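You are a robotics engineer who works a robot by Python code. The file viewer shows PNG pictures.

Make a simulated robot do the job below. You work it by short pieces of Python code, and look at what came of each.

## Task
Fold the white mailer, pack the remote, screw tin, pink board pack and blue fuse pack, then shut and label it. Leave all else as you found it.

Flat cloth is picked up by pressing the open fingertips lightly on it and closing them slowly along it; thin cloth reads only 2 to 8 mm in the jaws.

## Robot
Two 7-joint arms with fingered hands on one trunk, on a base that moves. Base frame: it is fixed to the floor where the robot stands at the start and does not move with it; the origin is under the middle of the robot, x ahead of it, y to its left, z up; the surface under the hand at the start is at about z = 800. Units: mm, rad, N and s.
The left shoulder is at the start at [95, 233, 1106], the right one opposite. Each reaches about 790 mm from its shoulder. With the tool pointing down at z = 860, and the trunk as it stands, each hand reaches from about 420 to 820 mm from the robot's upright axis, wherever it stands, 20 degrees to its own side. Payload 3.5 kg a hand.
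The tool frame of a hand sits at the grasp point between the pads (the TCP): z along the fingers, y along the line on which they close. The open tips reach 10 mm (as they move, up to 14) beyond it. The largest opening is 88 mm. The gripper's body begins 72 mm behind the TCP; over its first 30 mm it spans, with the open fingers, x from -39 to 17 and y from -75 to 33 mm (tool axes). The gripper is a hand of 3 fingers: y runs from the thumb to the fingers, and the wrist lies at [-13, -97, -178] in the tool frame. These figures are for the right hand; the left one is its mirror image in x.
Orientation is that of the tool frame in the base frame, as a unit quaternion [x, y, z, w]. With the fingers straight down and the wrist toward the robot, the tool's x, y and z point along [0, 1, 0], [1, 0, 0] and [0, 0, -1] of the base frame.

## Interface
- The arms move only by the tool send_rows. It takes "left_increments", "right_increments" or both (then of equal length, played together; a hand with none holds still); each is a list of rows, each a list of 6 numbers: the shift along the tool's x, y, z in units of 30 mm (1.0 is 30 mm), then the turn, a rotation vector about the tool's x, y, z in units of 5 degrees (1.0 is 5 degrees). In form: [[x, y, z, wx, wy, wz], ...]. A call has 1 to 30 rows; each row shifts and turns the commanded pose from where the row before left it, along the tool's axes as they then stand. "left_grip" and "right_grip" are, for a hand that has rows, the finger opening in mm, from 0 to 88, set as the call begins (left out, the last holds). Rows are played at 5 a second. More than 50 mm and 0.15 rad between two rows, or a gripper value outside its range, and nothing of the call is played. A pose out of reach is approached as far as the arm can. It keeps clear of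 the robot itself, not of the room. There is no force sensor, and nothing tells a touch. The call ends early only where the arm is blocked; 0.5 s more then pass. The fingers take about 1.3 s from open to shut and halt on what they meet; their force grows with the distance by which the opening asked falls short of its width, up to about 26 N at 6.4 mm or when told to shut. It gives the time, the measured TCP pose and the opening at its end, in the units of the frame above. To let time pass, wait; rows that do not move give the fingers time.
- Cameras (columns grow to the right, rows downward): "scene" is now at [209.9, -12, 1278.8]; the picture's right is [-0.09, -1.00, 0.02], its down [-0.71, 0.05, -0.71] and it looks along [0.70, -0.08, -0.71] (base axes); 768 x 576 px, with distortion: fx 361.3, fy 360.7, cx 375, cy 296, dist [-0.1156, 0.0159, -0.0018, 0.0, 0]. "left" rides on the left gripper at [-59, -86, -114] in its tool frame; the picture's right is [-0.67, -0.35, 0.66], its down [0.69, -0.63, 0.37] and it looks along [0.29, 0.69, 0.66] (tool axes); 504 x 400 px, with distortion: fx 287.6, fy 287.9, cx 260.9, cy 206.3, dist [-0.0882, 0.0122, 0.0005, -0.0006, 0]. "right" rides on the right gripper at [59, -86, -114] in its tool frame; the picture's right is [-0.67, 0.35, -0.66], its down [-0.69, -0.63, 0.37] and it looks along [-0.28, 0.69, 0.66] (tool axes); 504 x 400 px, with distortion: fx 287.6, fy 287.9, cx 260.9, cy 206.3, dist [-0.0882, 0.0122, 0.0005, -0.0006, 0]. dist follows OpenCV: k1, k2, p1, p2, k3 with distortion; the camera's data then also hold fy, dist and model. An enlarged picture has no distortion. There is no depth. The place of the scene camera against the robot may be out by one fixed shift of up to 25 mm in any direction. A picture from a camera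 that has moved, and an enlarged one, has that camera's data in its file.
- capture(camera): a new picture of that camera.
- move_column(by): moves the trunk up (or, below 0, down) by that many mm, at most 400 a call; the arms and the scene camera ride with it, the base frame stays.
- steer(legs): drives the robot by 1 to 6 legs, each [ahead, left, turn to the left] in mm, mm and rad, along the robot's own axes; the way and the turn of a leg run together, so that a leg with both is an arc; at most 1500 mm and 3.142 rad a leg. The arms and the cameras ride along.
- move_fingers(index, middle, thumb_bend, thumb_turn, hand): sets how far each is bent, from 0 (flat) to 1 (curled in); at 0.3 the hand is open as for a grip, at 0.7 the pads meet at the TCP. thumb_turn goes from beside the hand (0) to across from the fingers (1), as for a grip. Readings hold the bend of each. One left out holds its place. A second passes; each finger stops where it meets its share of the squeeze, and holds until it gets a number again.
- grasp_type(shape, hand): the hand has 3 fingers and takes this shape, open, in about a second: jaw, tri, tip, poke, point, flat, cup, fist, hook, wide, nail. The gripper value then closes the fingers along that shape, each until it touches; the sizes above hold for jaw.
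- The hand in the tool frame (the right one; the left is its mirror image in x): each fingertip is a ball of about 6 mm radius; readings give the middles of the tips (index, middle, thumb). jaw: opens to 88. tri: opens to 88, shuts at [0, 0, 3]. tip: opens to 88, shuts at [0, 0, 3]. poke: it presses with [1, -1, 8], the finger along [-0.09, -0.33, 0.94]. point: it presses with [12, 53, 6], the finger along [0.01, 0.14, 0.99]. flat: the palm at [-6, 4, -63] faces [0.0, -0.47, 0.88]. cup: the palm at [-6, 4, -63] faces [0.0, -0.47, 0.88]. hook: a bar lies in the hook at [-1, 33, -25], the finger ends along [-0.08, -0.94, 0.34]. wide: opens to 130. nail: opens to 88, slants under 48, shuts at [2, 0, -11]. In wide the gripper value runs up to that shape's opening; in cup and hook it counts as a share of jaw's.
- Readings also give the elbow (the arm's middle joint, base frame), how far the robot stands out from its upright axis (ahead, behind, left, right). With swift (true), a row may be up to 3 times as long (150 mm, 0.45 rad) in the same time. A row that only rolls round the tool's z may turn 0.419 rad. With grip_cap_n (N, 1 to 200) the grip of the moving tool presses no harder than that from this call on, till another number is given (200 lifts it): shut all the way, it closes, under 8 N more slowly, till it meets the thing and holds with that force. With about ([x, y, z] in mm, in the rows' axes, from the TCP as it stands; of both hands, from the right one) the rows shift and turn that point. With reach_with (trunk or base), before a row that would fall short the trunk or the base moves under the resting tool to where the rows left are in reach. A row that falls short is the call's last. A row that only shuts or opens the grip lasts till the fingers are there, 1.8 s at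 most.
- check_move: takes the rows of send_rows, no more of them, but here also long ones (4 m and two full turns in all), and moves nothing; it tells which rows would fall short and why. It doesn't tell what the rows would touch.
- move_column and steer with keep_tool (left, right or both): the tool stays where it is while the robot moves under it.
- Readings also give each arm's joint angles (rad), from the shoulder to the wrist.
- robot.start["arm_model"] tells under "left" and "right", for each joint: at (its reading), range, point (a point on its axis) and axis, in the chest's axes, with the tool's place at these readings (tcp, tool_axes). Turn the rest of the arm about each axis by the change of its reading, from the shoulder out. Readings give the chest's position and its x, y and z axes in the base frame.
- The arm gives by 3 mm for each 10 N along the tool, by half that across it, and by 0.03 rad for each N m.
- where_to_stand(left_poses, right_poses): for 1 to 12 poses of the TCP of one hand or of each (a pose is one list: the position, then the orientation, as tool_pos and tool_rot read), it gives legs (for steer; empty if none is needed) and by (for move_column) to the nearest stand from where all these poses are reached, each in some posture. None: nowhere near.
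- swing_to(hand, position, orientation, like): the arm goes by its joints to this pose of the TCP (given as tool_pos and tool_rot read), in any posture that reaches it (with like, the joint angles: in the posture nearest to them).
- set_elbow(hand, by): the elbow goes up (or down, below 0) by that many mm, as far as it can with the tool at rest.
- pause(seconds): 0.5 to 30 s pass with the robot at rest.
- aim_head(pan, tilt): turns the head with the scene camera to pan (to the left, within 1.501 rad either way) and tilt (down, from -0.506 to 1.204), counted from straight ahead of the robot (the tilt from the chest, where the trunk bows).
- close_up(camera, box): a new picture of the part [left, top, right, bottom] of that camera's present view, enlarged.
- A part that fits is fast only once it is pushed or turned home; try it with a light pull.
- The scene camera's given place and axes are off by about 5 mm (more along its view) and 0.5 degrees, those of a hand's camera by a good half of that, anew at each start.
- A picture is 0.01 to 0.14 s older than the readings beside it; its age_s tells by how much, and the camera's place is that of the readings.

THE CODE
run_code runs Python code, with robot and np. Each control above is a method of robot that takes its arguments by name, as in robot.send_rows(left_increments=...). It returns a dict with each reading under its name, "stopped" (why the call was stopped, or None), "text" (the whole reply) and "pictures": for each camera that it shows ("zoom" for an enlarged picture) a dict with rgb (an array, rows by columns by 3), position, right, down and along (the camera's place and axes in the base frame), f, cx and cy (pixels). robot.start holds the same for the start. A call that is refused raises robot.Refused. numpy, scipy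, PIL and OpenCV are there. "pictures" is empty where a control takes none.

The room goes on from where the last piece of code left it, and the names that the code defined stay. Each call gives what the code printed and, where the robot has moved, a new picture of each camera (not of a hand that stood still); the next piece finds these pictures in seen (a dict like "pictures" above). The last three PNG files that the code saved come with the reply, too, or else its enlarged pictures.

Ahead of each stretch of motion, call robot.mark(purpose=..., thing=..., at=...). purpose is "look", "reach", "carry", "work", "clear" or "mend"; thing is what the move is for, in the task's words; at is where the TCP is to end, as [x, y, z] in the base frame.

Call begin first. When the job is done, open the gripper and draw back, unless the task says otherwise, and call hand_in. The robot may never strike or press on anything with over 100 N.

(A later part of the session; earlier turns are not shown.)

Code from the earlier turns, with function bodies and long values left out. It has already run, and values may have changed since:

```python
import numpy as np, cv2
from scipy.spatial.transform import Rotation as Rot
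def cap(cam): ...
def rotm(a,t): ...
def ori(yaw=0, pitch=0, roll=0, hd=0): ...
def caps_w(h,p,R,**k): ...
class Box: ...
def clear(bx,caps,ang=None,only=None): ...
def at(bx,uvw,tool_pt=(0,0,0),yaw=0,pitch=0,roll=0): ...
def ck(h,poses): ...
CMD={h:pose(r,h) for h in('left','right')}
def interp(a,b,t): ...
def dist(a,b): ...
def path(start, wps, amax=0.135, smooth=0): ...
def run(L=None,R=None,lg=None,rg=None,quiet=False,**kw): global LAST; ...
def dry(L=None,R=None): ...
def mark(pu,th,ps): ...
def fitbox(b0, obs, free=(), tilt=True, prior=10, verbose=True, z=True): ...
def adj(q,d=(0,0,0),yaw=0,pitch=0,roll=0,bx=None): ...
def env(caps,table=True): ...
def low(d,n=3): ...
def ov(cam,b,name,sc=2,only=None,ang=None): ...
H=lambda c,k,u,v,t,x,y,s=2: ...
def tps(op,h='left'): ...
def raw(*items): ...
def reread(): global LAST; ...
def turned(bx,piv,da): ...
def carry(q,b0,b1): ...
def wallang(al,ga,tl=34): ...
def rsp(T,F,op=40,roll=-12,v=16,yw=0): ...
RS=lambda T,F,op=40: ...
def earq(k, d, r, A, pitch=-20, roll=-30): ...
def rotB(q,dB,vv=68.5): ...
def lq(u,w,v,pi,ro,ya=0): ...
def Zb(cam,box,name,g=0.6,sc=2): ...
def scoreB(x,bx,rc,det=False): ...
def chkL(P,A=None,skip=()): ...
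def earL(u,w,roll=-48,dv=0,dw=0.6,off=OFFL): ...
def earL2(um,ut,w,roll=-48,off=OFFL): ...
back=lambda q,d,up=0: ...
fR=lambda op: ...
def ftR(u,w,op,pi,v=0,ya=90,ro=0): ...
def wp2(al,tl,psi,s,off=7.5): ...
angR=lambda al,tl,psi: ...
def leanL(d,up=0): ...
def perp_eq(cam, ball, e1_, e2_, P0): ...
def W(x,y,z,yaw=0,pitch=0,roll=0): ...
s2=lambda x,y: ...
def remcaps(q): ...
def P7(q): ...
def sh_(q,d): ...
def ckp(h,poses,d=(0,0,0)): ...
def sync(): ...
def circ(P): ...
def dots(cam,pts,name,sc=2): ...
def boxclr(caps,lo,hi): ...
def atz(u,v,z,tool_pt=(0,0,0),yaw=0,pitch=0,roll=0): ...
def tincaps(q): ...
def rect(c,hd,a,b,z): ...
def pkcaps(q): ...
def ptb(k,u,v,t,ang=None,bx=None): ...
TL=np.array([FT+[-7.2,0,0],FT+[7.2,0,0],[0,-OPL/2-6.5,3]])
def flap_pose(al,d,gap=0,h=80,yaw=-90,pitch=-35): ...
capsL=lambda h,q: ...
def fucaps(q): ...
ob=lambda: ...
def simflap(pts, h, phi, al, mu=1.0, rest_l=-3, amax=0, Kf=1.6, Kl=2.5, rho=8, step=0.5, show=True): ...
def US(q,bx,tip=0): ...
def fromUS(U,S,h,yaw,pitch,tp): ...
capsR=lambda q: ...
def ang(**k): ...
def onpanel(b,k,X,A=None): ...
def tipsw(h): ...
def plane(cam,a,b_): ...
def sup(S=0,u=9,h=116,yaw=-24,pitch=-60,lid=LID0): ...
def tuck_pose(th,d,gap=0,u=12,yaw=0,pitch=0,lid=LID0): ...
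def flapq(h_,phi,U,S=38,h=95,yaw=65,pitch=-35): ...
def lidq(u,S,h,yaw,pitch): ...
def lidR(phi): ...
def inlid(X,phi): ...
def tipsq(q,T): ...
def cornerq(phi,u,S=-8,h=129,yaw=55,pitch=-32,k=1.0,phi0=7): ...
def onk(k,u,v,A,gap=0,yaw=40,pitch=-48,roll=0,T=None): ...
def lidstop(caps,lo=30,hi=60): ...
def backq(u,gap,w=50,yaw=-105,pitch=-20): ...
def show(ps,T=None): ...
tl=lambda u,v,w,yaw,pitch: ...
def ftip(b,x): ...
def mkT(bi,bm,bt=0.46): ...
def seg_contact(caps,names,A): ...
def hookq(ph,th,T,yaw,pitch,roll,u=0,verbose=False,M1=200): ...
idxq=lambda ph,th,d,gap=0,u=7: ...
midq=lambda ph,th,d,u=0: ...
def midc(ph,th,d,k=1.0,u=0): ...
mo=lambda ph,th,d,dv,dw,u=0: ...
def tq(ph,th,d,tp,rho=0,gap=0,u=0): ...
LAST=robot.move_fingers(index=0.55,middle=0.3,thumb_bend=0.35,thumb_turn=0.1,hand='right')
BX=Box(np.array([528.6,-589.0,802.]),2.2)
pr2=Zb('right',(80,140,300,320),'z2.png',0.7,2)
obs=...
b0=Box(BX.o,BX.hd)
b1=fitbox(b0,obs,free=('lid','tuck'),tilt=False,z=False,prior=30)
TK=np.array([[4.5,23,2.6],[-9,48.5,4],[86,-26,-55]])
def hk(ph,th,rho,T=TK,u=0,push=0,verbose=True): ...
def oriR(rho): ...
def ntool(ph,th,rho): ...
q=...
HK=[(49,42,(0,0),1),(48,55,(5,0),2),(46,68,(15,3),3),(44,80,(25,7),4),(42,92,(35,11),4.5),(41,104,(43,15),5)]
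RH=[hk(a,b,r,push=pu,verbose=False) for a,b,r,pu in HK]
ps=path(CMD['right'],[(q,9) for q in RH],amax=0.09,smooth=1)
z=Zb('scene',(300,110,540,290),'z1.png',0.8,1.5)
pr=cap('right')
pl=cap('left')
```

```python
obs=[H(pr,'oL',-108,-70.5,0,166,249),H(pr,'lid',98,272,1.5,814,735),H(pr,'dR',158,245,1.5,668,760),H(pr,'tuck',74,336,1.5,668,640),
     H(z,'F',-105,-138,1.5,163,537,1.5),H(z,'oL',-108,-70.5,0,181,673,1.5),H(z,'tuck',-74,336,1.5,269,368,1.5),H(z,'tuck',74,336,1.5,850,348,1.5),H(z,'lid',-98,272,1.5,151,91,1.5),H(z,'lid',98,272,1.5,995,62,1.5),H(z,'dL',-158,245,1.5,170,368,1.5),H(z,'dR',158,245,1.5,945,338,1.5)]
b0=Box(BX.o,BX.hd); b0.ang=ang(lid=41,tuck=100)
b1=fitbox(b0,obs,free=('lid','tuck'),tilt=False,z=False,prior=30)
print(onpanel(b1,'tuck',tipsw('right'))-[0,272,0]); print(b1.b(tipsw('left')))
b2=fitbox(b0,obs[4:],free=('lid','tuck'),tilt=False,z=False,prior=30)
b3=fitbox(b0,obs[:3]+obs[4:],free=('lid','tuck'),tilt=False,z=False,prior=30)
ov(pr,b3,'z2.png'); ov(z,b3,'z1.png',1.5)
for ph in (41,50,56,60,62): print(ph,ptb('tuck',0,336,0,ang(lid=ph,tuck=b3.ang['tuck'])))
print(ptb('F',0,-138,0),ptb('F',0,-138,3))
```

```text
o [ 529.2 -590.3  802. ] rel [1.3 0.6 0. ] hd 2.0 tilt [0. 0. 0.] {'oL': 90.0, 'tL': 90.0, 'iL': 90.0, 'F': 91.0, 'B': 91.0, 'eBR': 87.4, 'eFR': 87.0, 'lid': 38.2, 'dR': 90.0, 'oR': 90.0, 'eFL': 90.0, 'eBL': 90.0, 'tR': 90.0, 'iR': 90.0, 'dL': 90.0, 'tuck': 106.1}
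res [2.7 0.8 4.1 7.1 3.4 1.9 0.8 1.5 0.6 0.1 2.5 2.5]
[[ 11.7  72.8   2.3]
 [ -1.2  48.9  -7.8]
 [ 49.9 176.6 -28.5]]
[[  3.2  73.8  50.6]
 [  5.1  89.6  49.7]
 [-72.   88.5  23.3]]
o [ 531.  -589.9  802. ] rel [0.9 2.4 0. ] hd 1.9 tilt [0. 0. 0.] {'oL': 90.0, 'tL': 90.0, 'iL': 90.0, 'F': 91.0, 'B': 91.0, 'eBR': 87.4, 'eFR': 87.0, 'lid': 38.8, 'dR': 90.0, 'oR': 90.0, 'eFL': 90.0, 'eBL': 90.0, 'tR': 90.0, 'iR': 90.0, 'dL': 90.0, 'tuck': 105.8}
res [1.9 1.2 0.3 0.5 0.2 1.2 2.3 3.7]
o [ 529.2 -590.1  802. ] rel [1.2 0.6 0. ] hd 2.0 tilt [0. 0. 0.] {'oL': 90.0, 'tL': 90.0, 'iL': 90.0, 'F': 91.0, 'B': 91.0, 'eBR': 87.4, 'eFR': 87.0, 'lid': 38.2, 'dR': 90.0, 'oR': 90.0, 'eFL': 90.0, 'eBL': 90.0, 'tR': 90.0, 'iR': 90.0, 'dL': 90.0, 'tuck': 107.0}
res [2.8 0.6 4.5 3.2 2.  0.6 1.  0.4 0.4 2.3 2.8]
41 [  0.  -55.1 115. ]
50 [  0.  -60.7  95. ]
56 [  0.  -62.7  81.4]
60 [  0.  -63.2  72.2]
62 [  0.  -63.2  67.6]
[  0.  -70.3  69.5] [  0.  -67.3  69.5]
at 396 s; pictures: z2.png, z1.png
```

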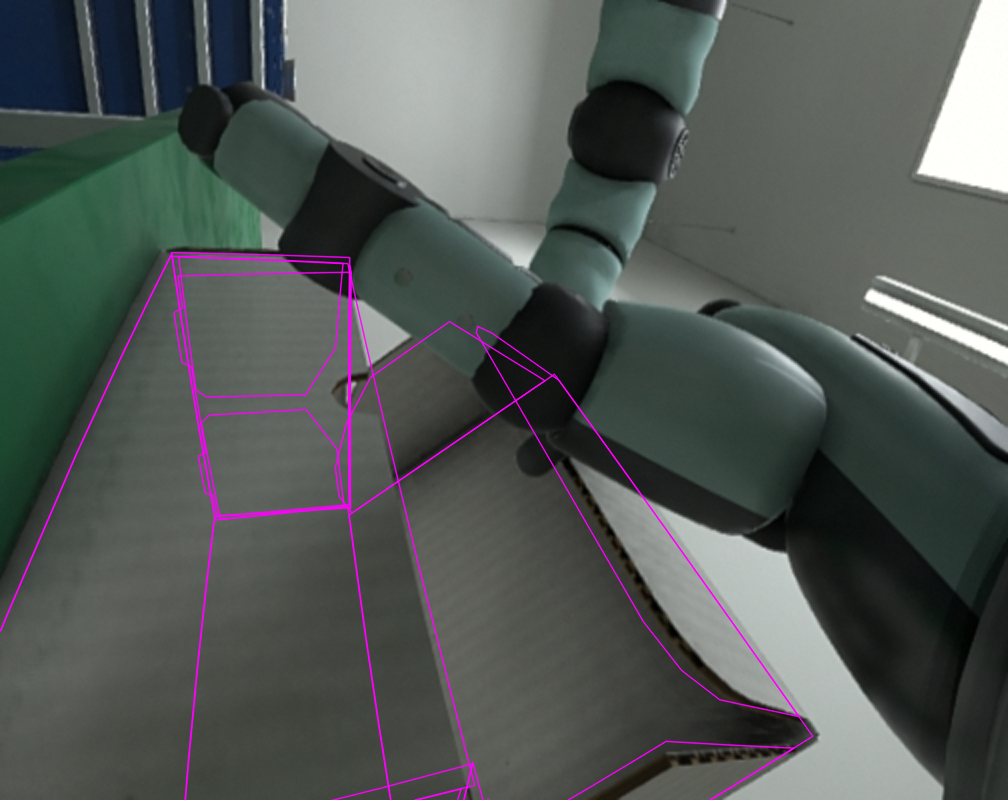

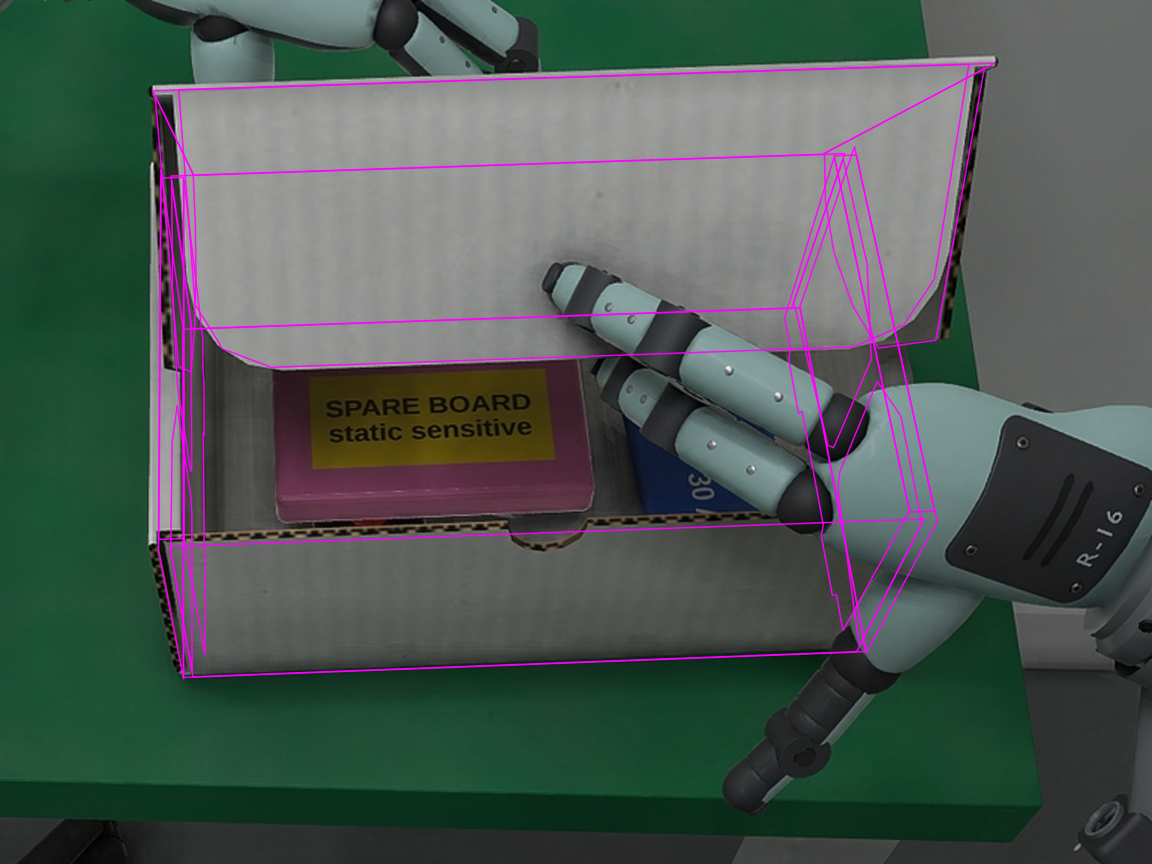

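```python
BX=Box(np.array([529.2,-590.0,802.]),2.0); BX.ang=dict(b3.ang); BX.ang['lid']=38.3; BX.ang['tuck']=106.3
cm0=BX.b(CMD['right'][0]+CMD['right'][1]@TK[1]); mm0=ptb('tuck',cm0[0],272+49,-6.3); print(cm0,mm0)
OFF0=cm0-mm0; PH0=38.3
def dq(ph,th,d,rho,extra=(0,0,0),u=None):
    o=Rot.from_rotvec([np.radians(ph-PH0)*0.5,0,0]).as_matrix()@OFF0
    c=ptb('tuck',cm0[0] if u is None else u,272+d,-6.3,ang(lid=ph,tuck=th))+o+np.array(extra,float); R_=oriR(rho); return (BX.w(c)-R_@TK[1],R_)
print(dist(dq(38.3,106.3,49,(43,15)),CMD['right']))
D1=[dq(43,106,48.6,(43,17)),dq(48,105.7,48.2,(43,19)),dq(53,105.7,47.7,(43,21))]
Tn=np.array(LAST['right_fingertips'])
for q in D1+[dq(60,105.7,47,(42,23)),dq(67,104,46.5,(41,24))]:
    c=caps_w('right',*q,tips=Tn); print(np.round(BX.b(q[0]),1),np.round(BX.b(tipsq(q,Tn))[:2],1).tolist(),low(clear(BX,c,only=['F','oR']),2),low(env(c),1))
print(ck('right',D1))
```

```text
[ -0.8 -50.1 131.7] [ -0.8 -50.2 137.2]
(np.float64(0.12641141684467386), np.float64(0.003490658503988698))
[ 36.5 -53.9  89.8] [[12.2, -58.5, 102.2], [-1.7, -52.9, 127.0]] [('F', 27.4, 'idxtip'), ('oR', 40.2, 'thenar')] [('table', 30.9, 'cam')]
[ 37.6 -58.3  80.6] [[12.9, -62.9, 92.2], [-1.9, -57.3, 116.4]] [('F', 16.6, 'idxtip'), ('oR', 39.6, 'thenar')] [('table', 30.5, 'cam')]
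[ 38.7 -61.6  71. ] [[13.5, -66.1, 81.8], [-2.1, -60.5, 105.5]] [('F', 5.9, 'idxtip'), ('oR', 38.4, 'thenar')] [('table', 29.0, 'thumb')]
[ 39.7 -65.3  56.7] [[14.2, -69.5, 66.7], [-2.2, -63.4, 89.8]] [('F', -6.5, 'idxtip'), ('oR', 37.6, 'thenar')] [('table', 26.4, 'thumb')]
[ 40.2 -68.5  41.7] [[14.5, -72.4, 51.3], [-2.3, -65.9, 74.0]] [('F', -4.7, 'idxtip'), ('oR', 39.1, 'thenar')] [('table', 22.3, 'thumb')]
every row is in reach
at 396 s; pictures: scene
```

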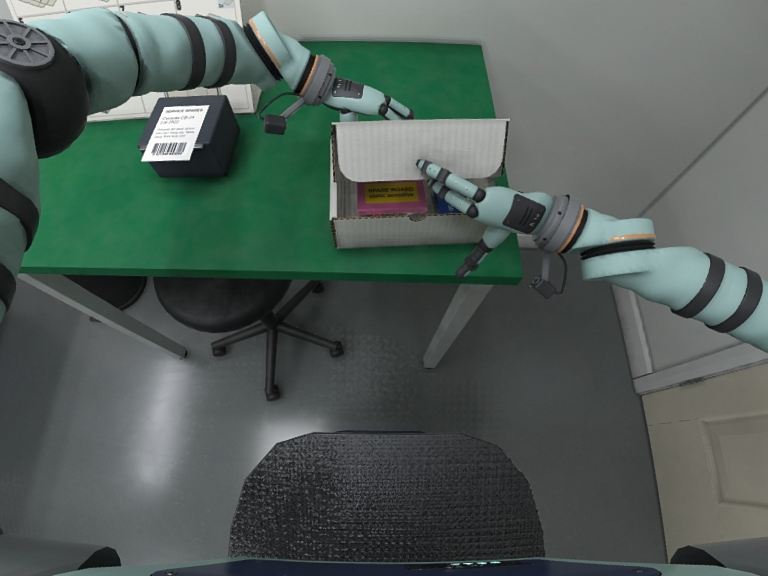

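```python
ps=path(CMD['right'],[(q,8) for q in D1],amax=0.09,smooth=1)
mark('work','white mailer: lower the lid with the tuck held in',D1[-1])
run(None,ps)
z=Zb('scene',(300,110,540,290),'z1.png',0.8,1.5)
pr=cap('right'); BX.ang=ang(lid=53,tuck=105.7); ov(pr,BX,'z2.png'); ov(z,BX,'z3.png',1.5)
print(len(ps),BX.b(tipsw('right')),BX.b(tipsw('left')))
```

```text
left uvw [-34.1  84.   39.6] err [ 1.1 -1.2 -0.5] rot(deg) [-0.   0.2  0. ] open 68.7 [0.39, 0.39, 0.39, 0.98] tips [[-5.3, 40.4, 2.9], [10.6, 40.1, 3.7], [0.1, -40.8, 2.6]]
right uvw [ 37.6 -62.4  71.5] err [-1.  -0.8  0.5] rot(deg) [0.2 0.3 0.4] open 99.6 [0.54, 0.26, 0.35, 0.15] tips [[-1.4, 24.5, 1.1], [-14.2, 55.7, 0.2], [87.2, -24.9, -54.0]]
t 397.0 stopped None chest [39.8, -548.1, 1092.1]
4 [[  17.3  -65.8   84.8]
 [  -4.3  -65.1  110.7]
 [  57.3 -151.8   19. ]] [[  3.9  74.   50.6]
 [  5.9  89.7  49.7]
 [-71.3  88.8  23.3]]
at 397 s; pictures: scene, right, z1.png, z2.png, z3.png
```

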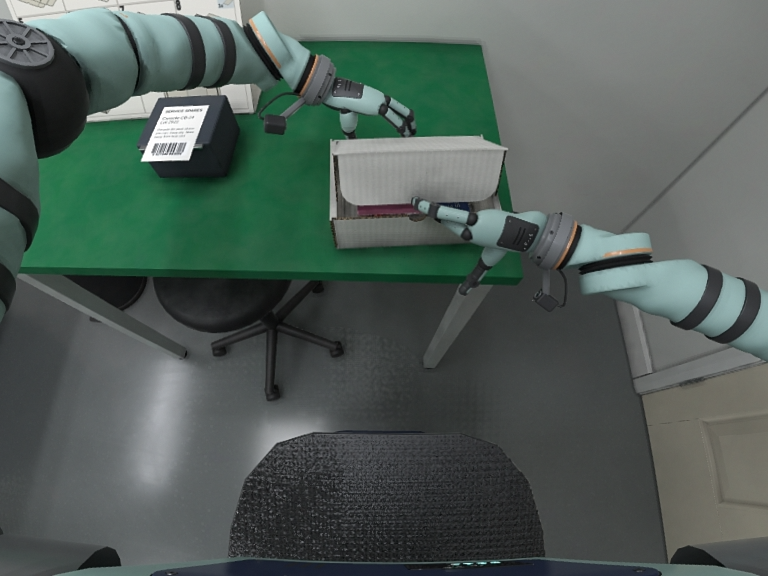

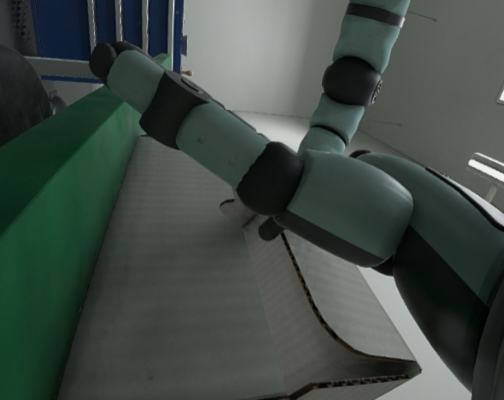

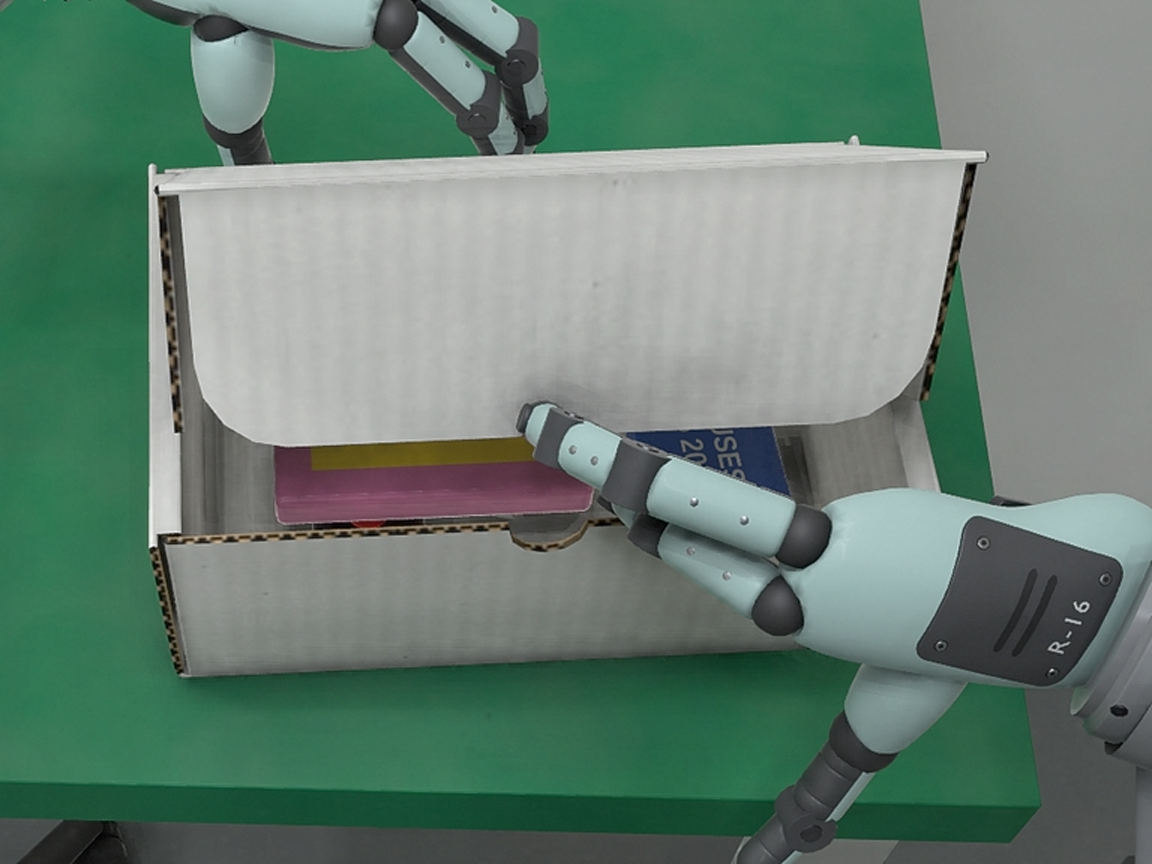

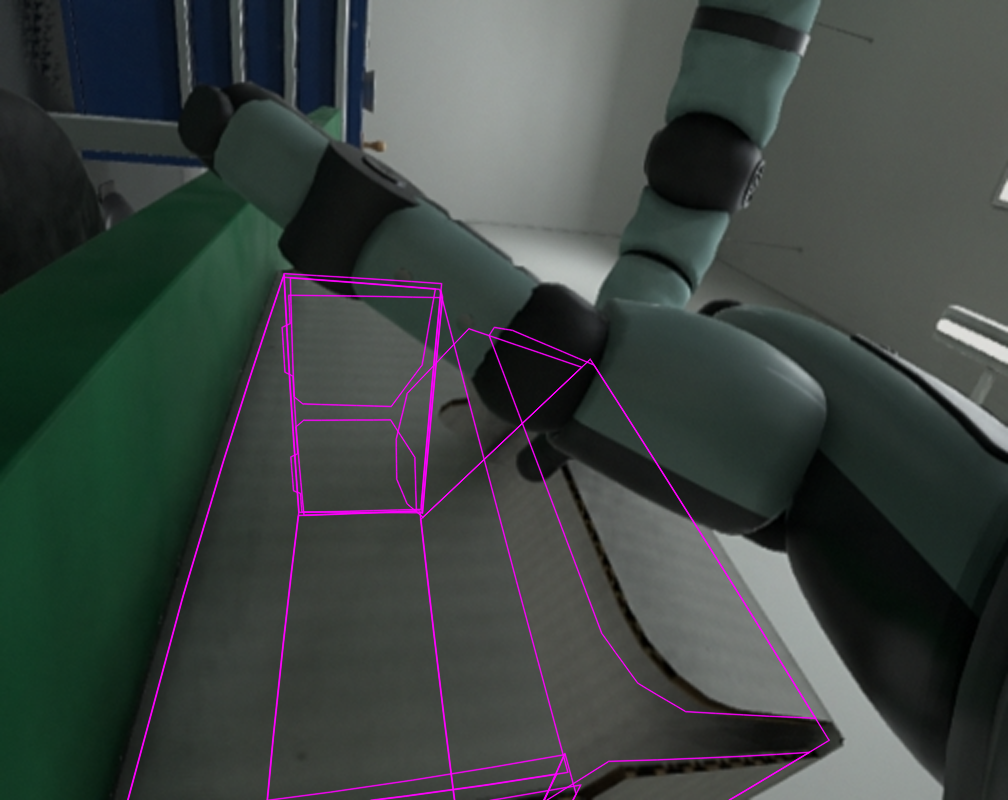

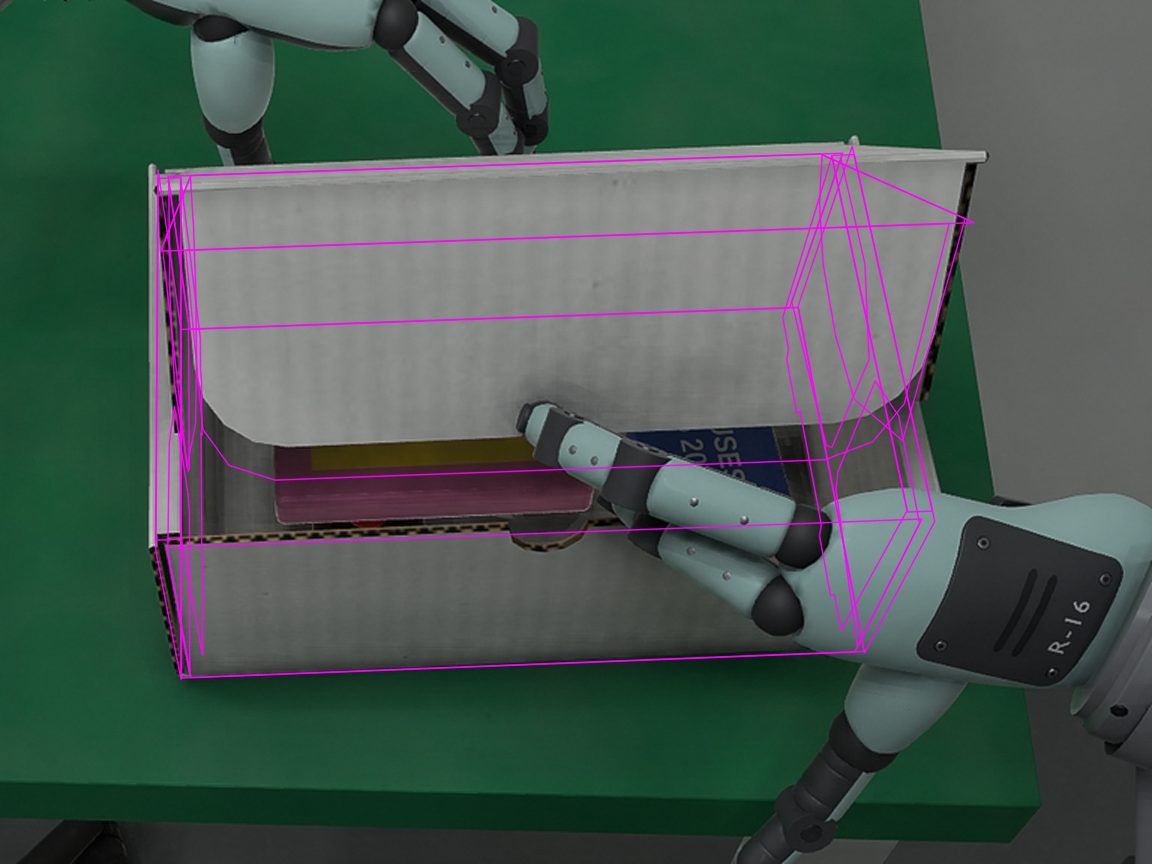

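```python
obs=[H(pr,'lid',98,272,1.5,840,741),H(pr,'dR',158,245,1.5,624,774),
     H(z,'F',-105,-138,1.5,163,540,1.5),H(z,'oL',-108,-70.5,0,180,677,1.5),H(z,'tuck',-74,336,1.5,272,446,1.5),H(z,'tuck',74,336,1.5,836,423,1.5),H(z,'lid',-98,272,1.5,157,189,1.5),H(z,'lid',98,272,1.5,986,157,1.5),H(z,'dL',-158,245,1.5,177,431,1.5),H(z,'dR',158,245,1.5,926,399,1.5),H(z,'B',-105,138,1.5,157,170,1.5),H(z,'B',105,138,1.5,849,143,1.5)]
b0=Box(BX.o,BX.hd); b0.ang=ang(lid=47,tuck=105)
b1=fitbox(b0,obs,free=('lid','tuck'),tilt=False,z=False,prior=30)
print(onpanel(b1,'tuck',tipsw('right'))-[0,272,0]); print(b1.b(tipsw('left')))
b2=fitbox(b0,obs[:-2],free=('lid','tuck'),tilt=False,z=False,prior=30)
print(onpanel(b2,'tuck',tipsw('right'))-[0,272,0])
zz=Zb('scene',(385,175,465,235),'z1.png',0.7,1)
zz=Zb('right',(200,170,330,280),'z2.png',0.5,1.5)
```

```text
o [ 531.8 -589.9  802. ] rel [0.  2.6 0. ] hd 2.3 tilt [0. 0. 0.] {'oL': 90.0, 'tL': 90.0, 'iL': 90.0, 'F': 91.0, 'B': 91.0, 'eBR': 87.4, 'eFR': 87.0, 'lid': 47.9, 'dR': 90.0, 'oR': 90.0, 'eFL': 90.0, 'eBL': 90.0, 'tR': 90.0, 'iR': 90.0, 'dL': 90.0, 'tuck': 102.0}
res [4.4 6.6 1.5 1.3 0.5 0.6 0.4 1.9 2.  4.1 3.3 3.5]
[[ 16.8  81.2   5.2]
 [ -4.7  58.2  -6.7]
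 [ 56.3 180.6 -38.2]]
[[  4.3  71.3  50.6]
 [  6.4  87.1  49.7]
 [-70.8  86.6  23.3]]
o [ 531.4 -589.9  802. ] rel [-0.   2.2  0. ] hd 2.3 tilt [0. 0. 0.] {'oL': 90.0, 'tL': 90.0, 'iL': 90.0, 'F': 91.0, 'B': 91.0, 'eBR': 87.4, 'eFR': 87.0, 'lid': 47.8, 'dR': 90.0, 'oR': 90.0, 'eFL': 90.0, 'eBL': 90.0, 'tR': 90.0, 'iR': 90.0, 'dL': 90.0, 'tuck': 102.2}
res [4.1 7.1 1.5 1.2 0.4 0.6 0.4 1.8 1.9 4. ]
[[ 16.9  81.3   5.4]
 [ -4.7  58.3  -6.5]
 [ 56.4 180.7 -38. ]]
at 397 s; pictures: z1.png, z2.png
```

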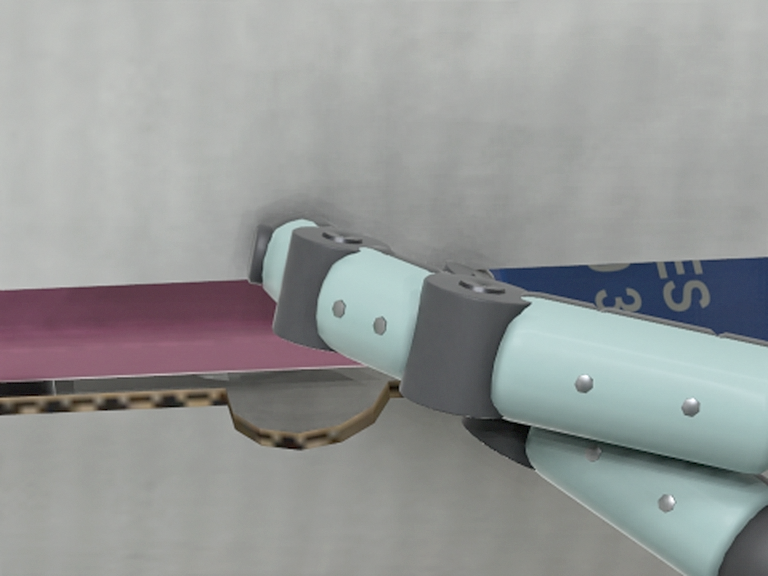

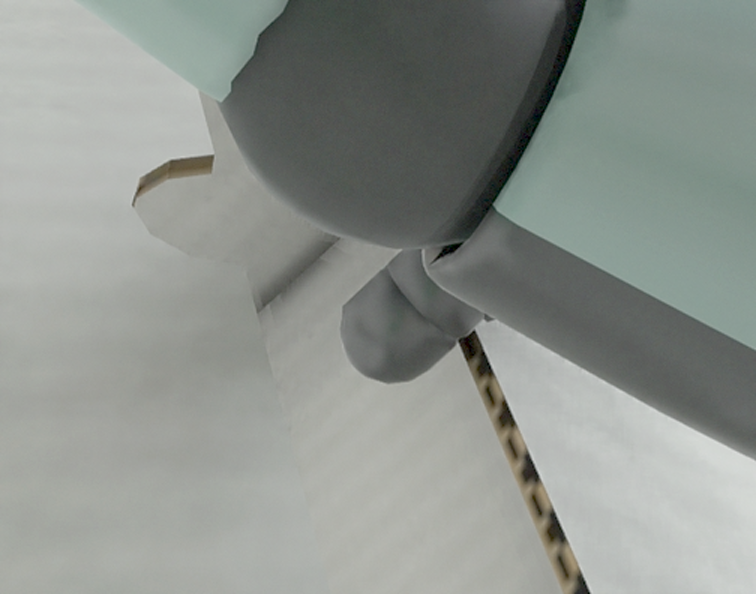

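```python
BX.ang=ang(lid=47.6,tuck=102.5)
ct=BX.b(CMD['left'][0]+CMD['left'][1]@TL[0]); print('cmd tip',ct,'wall',ptb('B',0,120,-6.0),'corner',ptb('B',0,138,0),ptb('lid',0,138,0))
OL=np.array([0,ct[1]-ptb('B',0,120,-6.0)[1],0.3]); print(OL)
def ll(ph,s,i,yaw,pitch,u=1.5): return at(BX,ptb('lid',u,138+s,-6.0+i,ang(lid=ph))+OL,TL[0],yaw,pitch)
lw=lambda h,yaw,pitch,i=0: at(BX,ptb('B',2.5,h,-6.0+i)+OL,TL[0],yaw,pitch)
hc=ptb('B',2,138,1.5); cq=lambda a,i,yaw,pitch: at(BX,hc+(7.5-i)*np.array([0,np.cos(np.radians(a)),np.sin(np.radians(a))])+OL,TL[0],yaw,pitch)
L1=[lw(130,-93.5,-17),lw(138,-94,-15),cq(24,0.3,-94.5,-14),ll(47.6,0,0.7,-95,-12.5),ll(47.6,13,1.2,-97,-8),ll(47.6,26,1.5,-99,-4)]
for q in L1:
    c=capsL('left',q); print(np.round(BX.b(q[0]+q[1]@TL[0]),1),low(clear(BX,[k for k in c if k[0] not in('idxtip','idx')]),2),low(clear(BX,[k for k in c if k[0]=='idx']),1),round(np.linalg.norm(q[0]+q[1]@np.array([13,-97,-178])-[95,-313,1106])))
L2=[ll(60,26,4,-99,-2),ll(72,30,3,-99,0),ll(85,90,1,-95,3),ll(90,100,3,-95,3)]
for q,ph in zip(L2,(60,72,85,90)):
    c=capsL('left',q); print(np.round(BX.b(q[0]+q[1]@TL[0]),1),low(clear(BX,[k for k in c if k[0] not in('idxtip','idx')],ang(lid=ph)),2))
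print(ck('left',L1+L2))
for j in robot.start['arm_model']['left']['joints'] if isinstance(robot.start['arm_model']['left'],dict) and 'joints' in robot.start['arm_model']['left'] else []: print(j['range'])
```

```text
cmd tip [ 2.6 75.4 50. ] wall [ 0.  76.6 51.6] corner [ 0.  70.3 69.5] [ 0.  69.8 70.6]
[ 0.  -1.2  0.3]
[ 2.5 75.2 61.9] [('B', 6.1, 'thumb'), ('lid', 6.8, 'thumb')] [('B', -1.6, 'idx')] 551
[ 2.5 75.1 69.9] [('B', 6.9, 'thumb'), ('lid', 7.4, 'thumb')] [('lid', 2.6, 'idx')] 551
[ 2.  74.2 72.7] [('B', 7.4, 'thumb'), ('lid', 7.8, 'thumb')] [('lid', 4.2, 'idx')] 551
[ 1.5 72.1 74.9] [('B', 6.2, 'thumb'), ('lid', 7.1, 'thumb')] [('lid', 4.4, 'idx')] 549
[ 1.5 62.  83.1] [('B', 0.7, 'thumbtip'), ('lid', 0.8, 'thumbtip')] [('lid', 3.9, 'idx')] 544
[ 1.5 52.1 91.5] [('lid', 5.5, 'thumbtip'), ('B', 10.9, 'thumbtip')] [('lid', 3.6, 'idx')] 540
[ 1.5 46.6 85.5] [('lid', 2.1, 'midtip'), ('B', 8.1, 'thumbtip')]
[ 1.5 40.2 82.9] [('lid', 0.6, 'midtip'), ('B', 10.8, 'thumbtip')]
[  1.5 -21.7  82.6] [('lid', -0.3, 'midtip'), ('dL', 16.0, 'thumbtip')]
[  1.5 -32.5  72.5] [('lid', -3.4, 'midtip'), ('dL', 14.5, 'thumbtip')]
every row is in reach
at 397 s; pictures: scene
```

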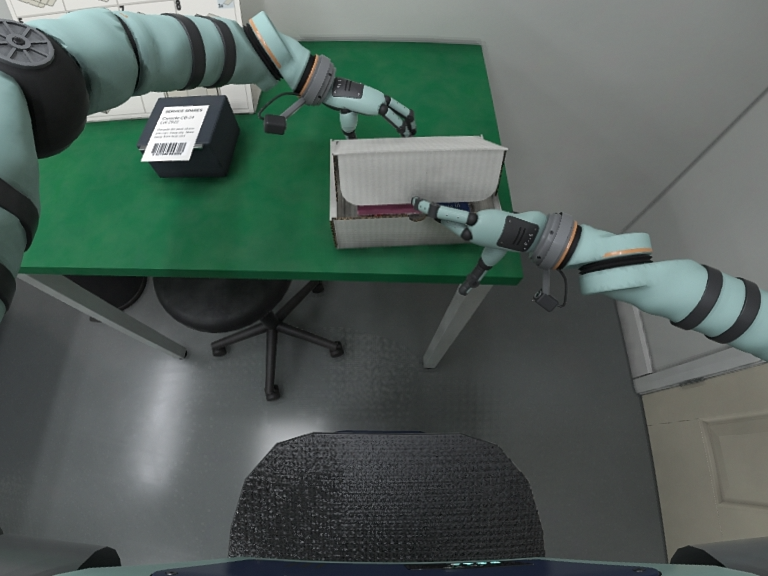

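```python
L1=[lw(130,-93.5,-15),lw(138,-94,-11),cq(24,0.3,-94.5,-9.5),ll(47.6,0,0.7,-95,-7.5),ll(47.6,13,1.2,-97,-2),ll(47.6,26,1.5,-99,1)]
Ls=path(CMD['left'],[(q,7) for q in L1],amax=0.07,smooth=0)
print([min(clear(BX,[k for k in capsL('left',q) if k[0] not in('idxtip','idx')]).values())[0] for q in Ls])
Rq=adj(CMD['right'],(0,3.0,3.5))
Rs=path(CMD['right'],[(Rq,2.5)])
dry(Ls,Rs)
mark('work','white mailer: left finger over the hinge onto the lid',L1[-1])
run(Ls,Rs)
z=Zb('scene',(300,110,540,290),'z1.png',0.8,1.5)
pr=cap('right'); pl=cap('left'); ov(pr,BX,'z2.png'); ov(pl,BX,'z3.png')
print(len(Ls),BX.b(tipsw('right')),BX.b(tipsw('left')))
```

```text
[9.1, 6.7, 6.5, 7.7, 6.1, 4.3, 5.9, 7.0, 6.8]
9 rows; ['every row is in reach']
left uvw [-36.9  62.4  95.8] err [ 0.  -0.8 -0.4] rot(deg) [0.1 0.1 0. ] open 68.6 [0.39, 0.39, 0.39, 0.98] tips [[-4.7, 40.8, 3.6], [10.6, 40.1, 3.7], [0.1, -40.8, 2.6]]
right uvw [ 38.7 -60.1  76. ] err [ 0.1 -1.5  1.5] rot(deg) [0.2 0.1 0.3] open 98.2 [0.57, 0.31, 0.35, 0.15] tips [[0.4, 22.8, -0.4], [-1.9, 49.8, 1.3], [87.2, -24.9, -54.0]]
t 399.6 stopped None chest [39.6, -548.2, 1094.6]
9 [[  19.8  -65.4   87.7]
 [  -2.7  -68.2  102.5]
 [  58.4 -149.5   23.5]] [[  2.5  51.4  91.4]
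 [  4.2  66.6  91.3]
 [-77.3  68.9  94. ]]
at 400 s; pictures: scene, right, left, z1.png, z2.png, z3.png
```

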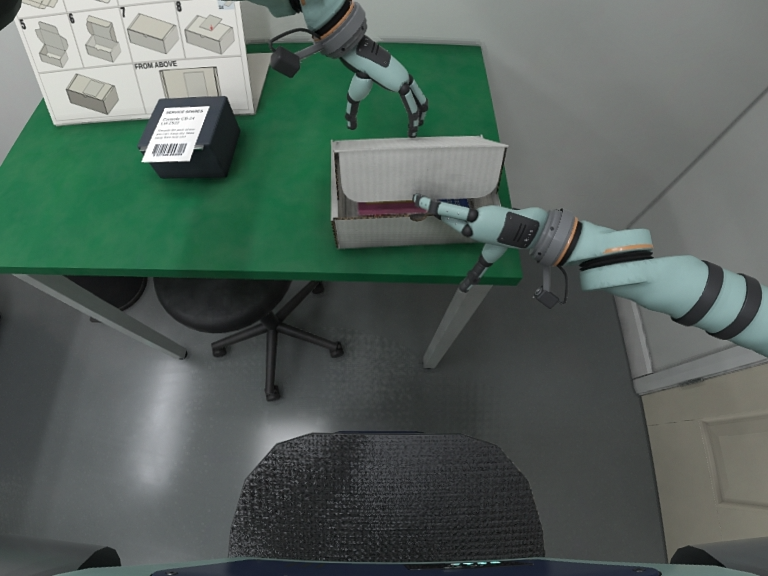

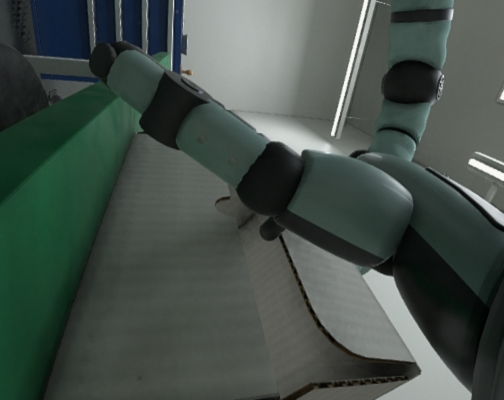

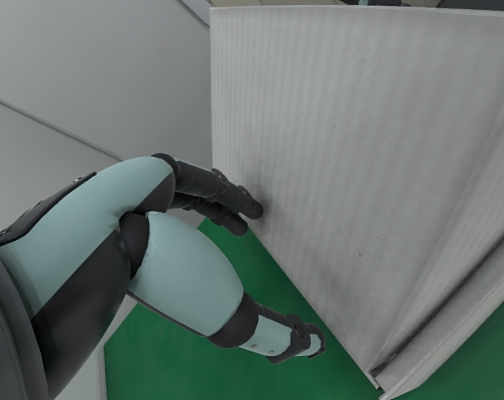

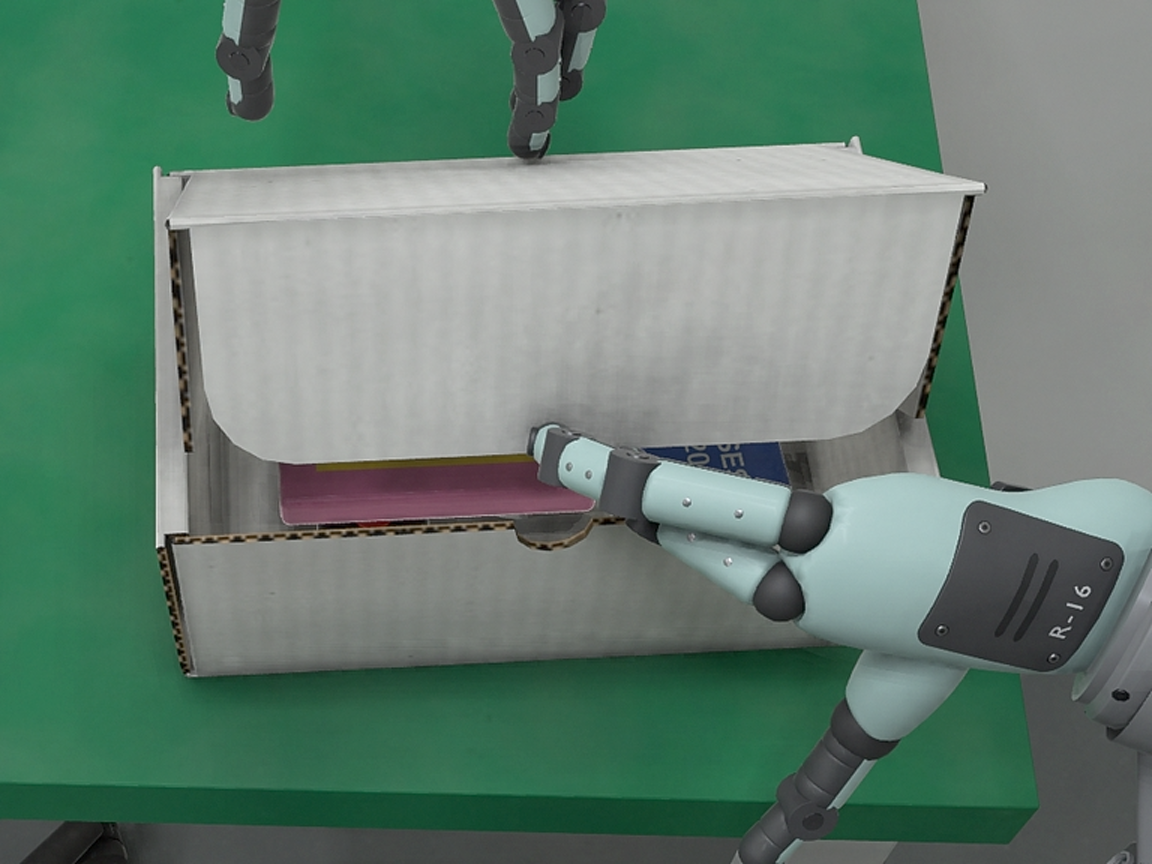

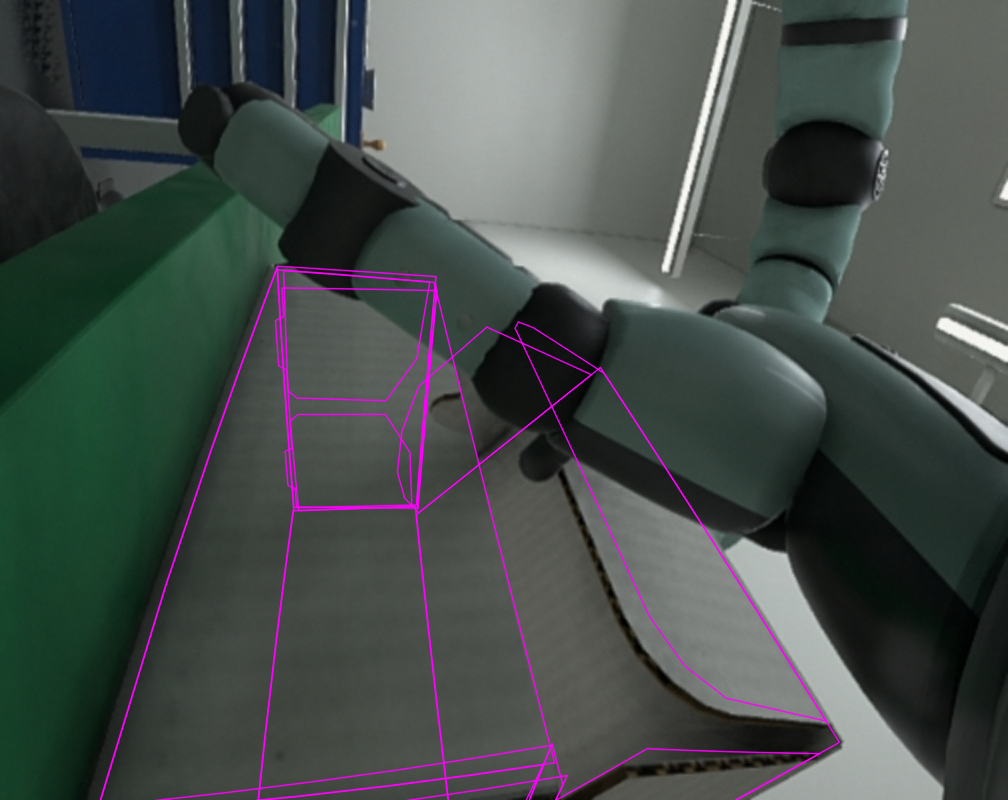

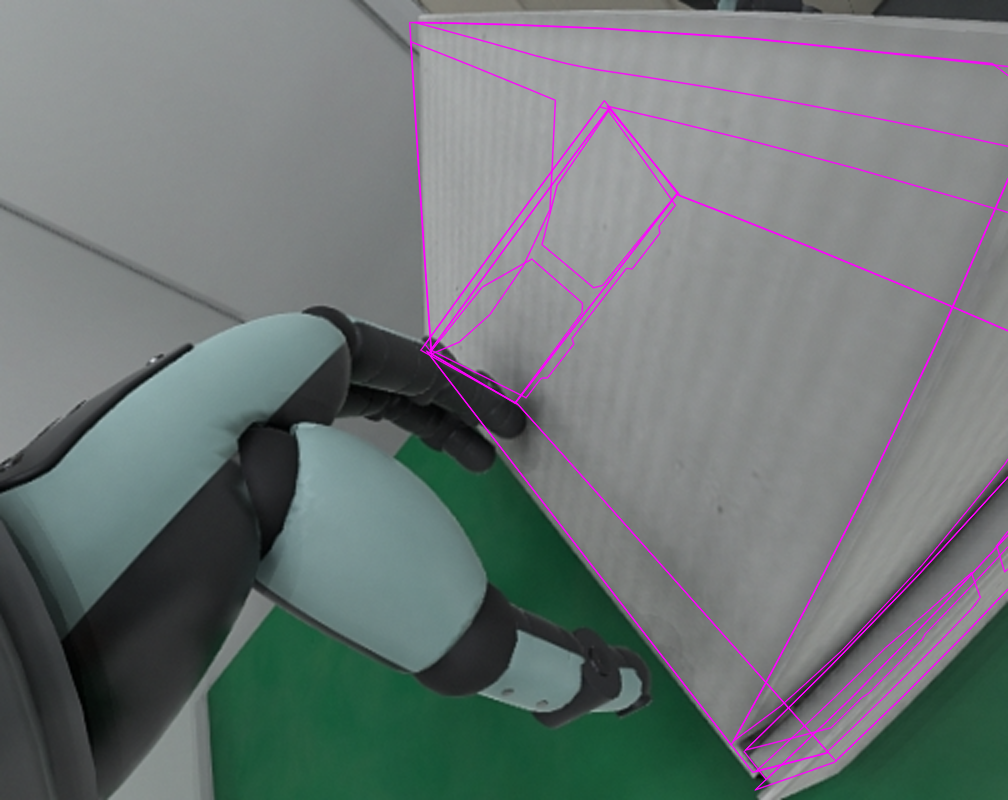

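```python
obs=[H(pr,'lid',98,272,1.5,840,741),H(pr,'dR',158,245,1.5,624,772),H(pl,'lid',98,272,1.5,421,18),
     H(z,'F',-105,-138,1.5,170,540,1.5),H(z,'oL',-108,-70.5,0,187,676,1.5),H(z,'tuck',-74,336,1.5,281,462,1.5),H(z,'tuck',74,336,1.5,838,438,1.5),H(z,'lid',-98,272,1.5,167,224,1.5),H(z,'lid',98,272,1.5,985,188,1.5),H(z,'dL',-158,245,1.5,189,451,1.5),H(z,'dR',158,245,1.5,919,416,1.5),H(z,'B',-105,138,1.5,163,173,1.5),H(z,'B',105,138,1.5,850,144,1.5)]
b0=Box(BX.o,BX.hd); b0.ang=ang(lid=50,tuck=102)
b1=fitbox(b0,obs,free=('lid','tuck'),tilt=False,z=False,prior=30)
print(onpanel(b1,'tuck',tipsw('right'))-[0,272,0]); print(onpanel(b1,'lid',tipsw('left'))-[0,138,0])
print(ptb('tuck',0,336,0,b1.ang))
z=Zb('scene',(300,110,540,290),'z1.png',0.8,1.5)
zz=Zb('right',(200,170,330,280),'z2.png',0.5,1.5)
print(onpanel(b1,'tuck',tipsq(CMD['right'],TK))-[0,272,0])
```

```text
o [ 531. -592.  802.] rel [2.1 1.7 0. ] hd 2.1 tilt [0. 0. 0.] {'oL': 90.0, 'tL': 90.0, 'iL': 90.0, 'F': 91.0, 'B': 91.0, 'eBR': 87.4, 'eFR': 87.0, 'lid': 50.2, 'dR': 90.0, 'oR': 90.0, 'eFL': 90.0, 'eBL': 90.0, 'tR': 90.0, 'iR': 90.0, 'dL': 90.0, 'tuck': 104.4}
res [3.3 1.6 3.8 2.2 0.9 0.6 0.5 1.3 0.8 1.7 2.  4.3 3.2]
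[[ 17.6  73.   -0. ]
 [ -4.9  60.6  -8.7]
 [ 55.9 166.2 -50.3]]
[[  0.6  28.6  -3.6]
 [  2.3  16.7 -13.1]
 [-79.2  16.5 -16.7]]
[  0.  -63.4  95.9]
[[ 14.7  77.6   3.7]
 [ -3.1  55.5  -1.7]
 [ 57.2 166.  -48.8]]
at 400 s; pictures: z1.png, z2.png
```

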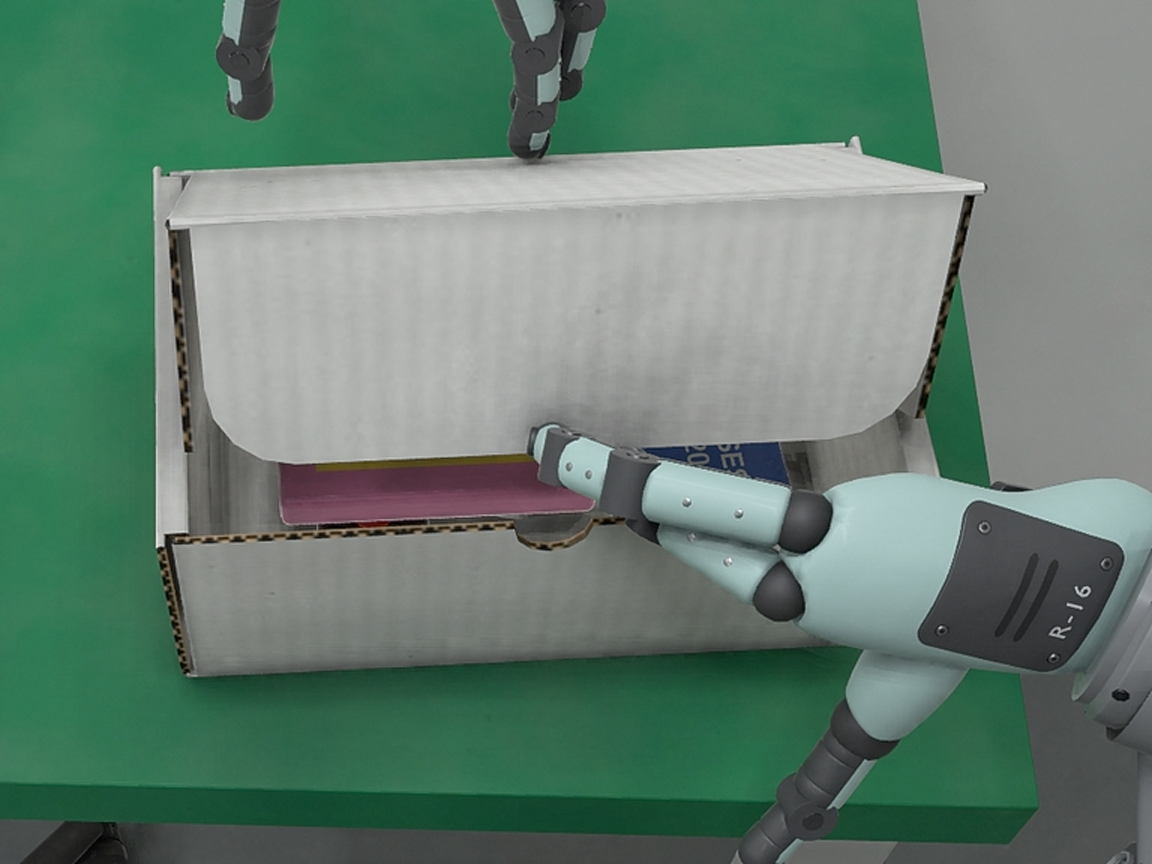

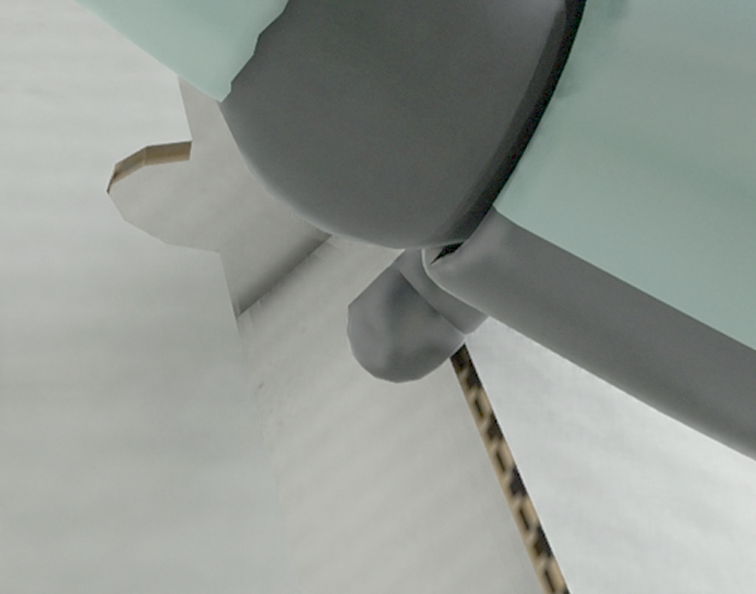

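```python
BX=Box(b1.o.copy(),b1.hd); BX.ang=dict(b1.ang)
lc=onpanel(BX,'lid',CMD['left'][0]+CMD['left'][1]@TL[0])-[0,138,0]; print('L cmd on lid',lc)
def l2(ph,s,i,yaw=-99,pitch=1,u=None): return at(BX,ptb('lid',lc[0] if u is None else u,138+s,lc[2]+i,ang(lid=ph)),TL[0],yaw,pitch)
def r2(ph,th,d,rho,t=-1.7,u=-2): 
    R_=oriR(rho); return (BX.w(ptb('tuck',u,272+d,t,ang(lid=ph,tuck=th)))-R_@TK[1],R_)
SEQ=[(50.2,104.5,54,(33,16),0),(50.4,105,53.5,(23,11),0),(51.5,105.5,51,(14,7),0.5),(54,106.5,48,(9,4),1.3),(57,107,45.5,(7,2),2)]
Rs=[r2(a,b,d,r) for a,b,d,r,i in SEQ]; Ls=[l2(a,lc[1],i) for a,b,d,r,i in SEQ]
for q,x in zip(Rs,SEQ):
    A=ang(lid=x[0],tuck=x[1]); c=caps_w('right',*q,tips=TK)
    print(x,np.round(onpanel(BX,'tuck',tipsq(q,TK)[0],A)-[0,272,0],1),'edge',np.round(ptb('tuck',0,336,0,A)[1:],1),low(clear(BX,c,A,only=['F']),1),low(clear(BX,[k for k in c if k[0] in('palm','thenar','wrist','thumb')],A),1),low(env(c),1),round(np.degrees(dist(CMD['right'],q)[1])))
def dense(start,ps,k=2):
    out=[];prev=start
    for q in ps:
        out+=[interp(prev,q,(j+1)/k) for j in range(k)]; prev=q
    return out
Rs2=dense(CMD['right'],Rs); Ls2=dense(CMD['left'],Ls)
dry(Ls2,Rs2)
```

```text
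L cmd on lid [-0.4 28.1 -4.1]
(50.2, 104.5, 54, (33, 16), 0) [13.5 78.4 -0.5] edge [-63.3  95.7] [('F', 6.8, 'idxtip')] [('tuck', 41.7, 'palm')] [('table', 48.7, 'thumb')] 11
(50.4, 105, 53.5, (23, 11), 0) [11.1 79.1 -5.1] edge [-62.9  95. ] [('F', 7.6, 'idxtip')] [('tuck', 41.2, 'palm')] [('table', 67.0, 'thumb')] 22
(51.5, 105.5, 51, (14, 7), 0.5) [ 9.2 76.4 -9.7] edge [-62.9  92.3] [('F', 9.6, 'idxtip')] [('tuck', 39.5, 'palm')] [('table', 78.9, 'idxtip')] 32
(54, 106.5, 48, (9, 4), 1.3) [  8.   72.5 -13.3] edge [-62.7  86.1] [('F', 8.4, 'idxtip')] [('tuck', 37.0, 'palm')] [('table', 76.8, 'idxtip')] 38
(57, 107, 45.5, (7, 2), 2) [  7.3  69.1 -15.5] edge [-62.8  79.1] [('F', 5.8, 'idxtip')] [('tuck', 35.0, 'palm')] [('table', 72.6, 'idxtip')] 41
10 rows; ['every row is in reach']
at 400 s; pictures: scene
```

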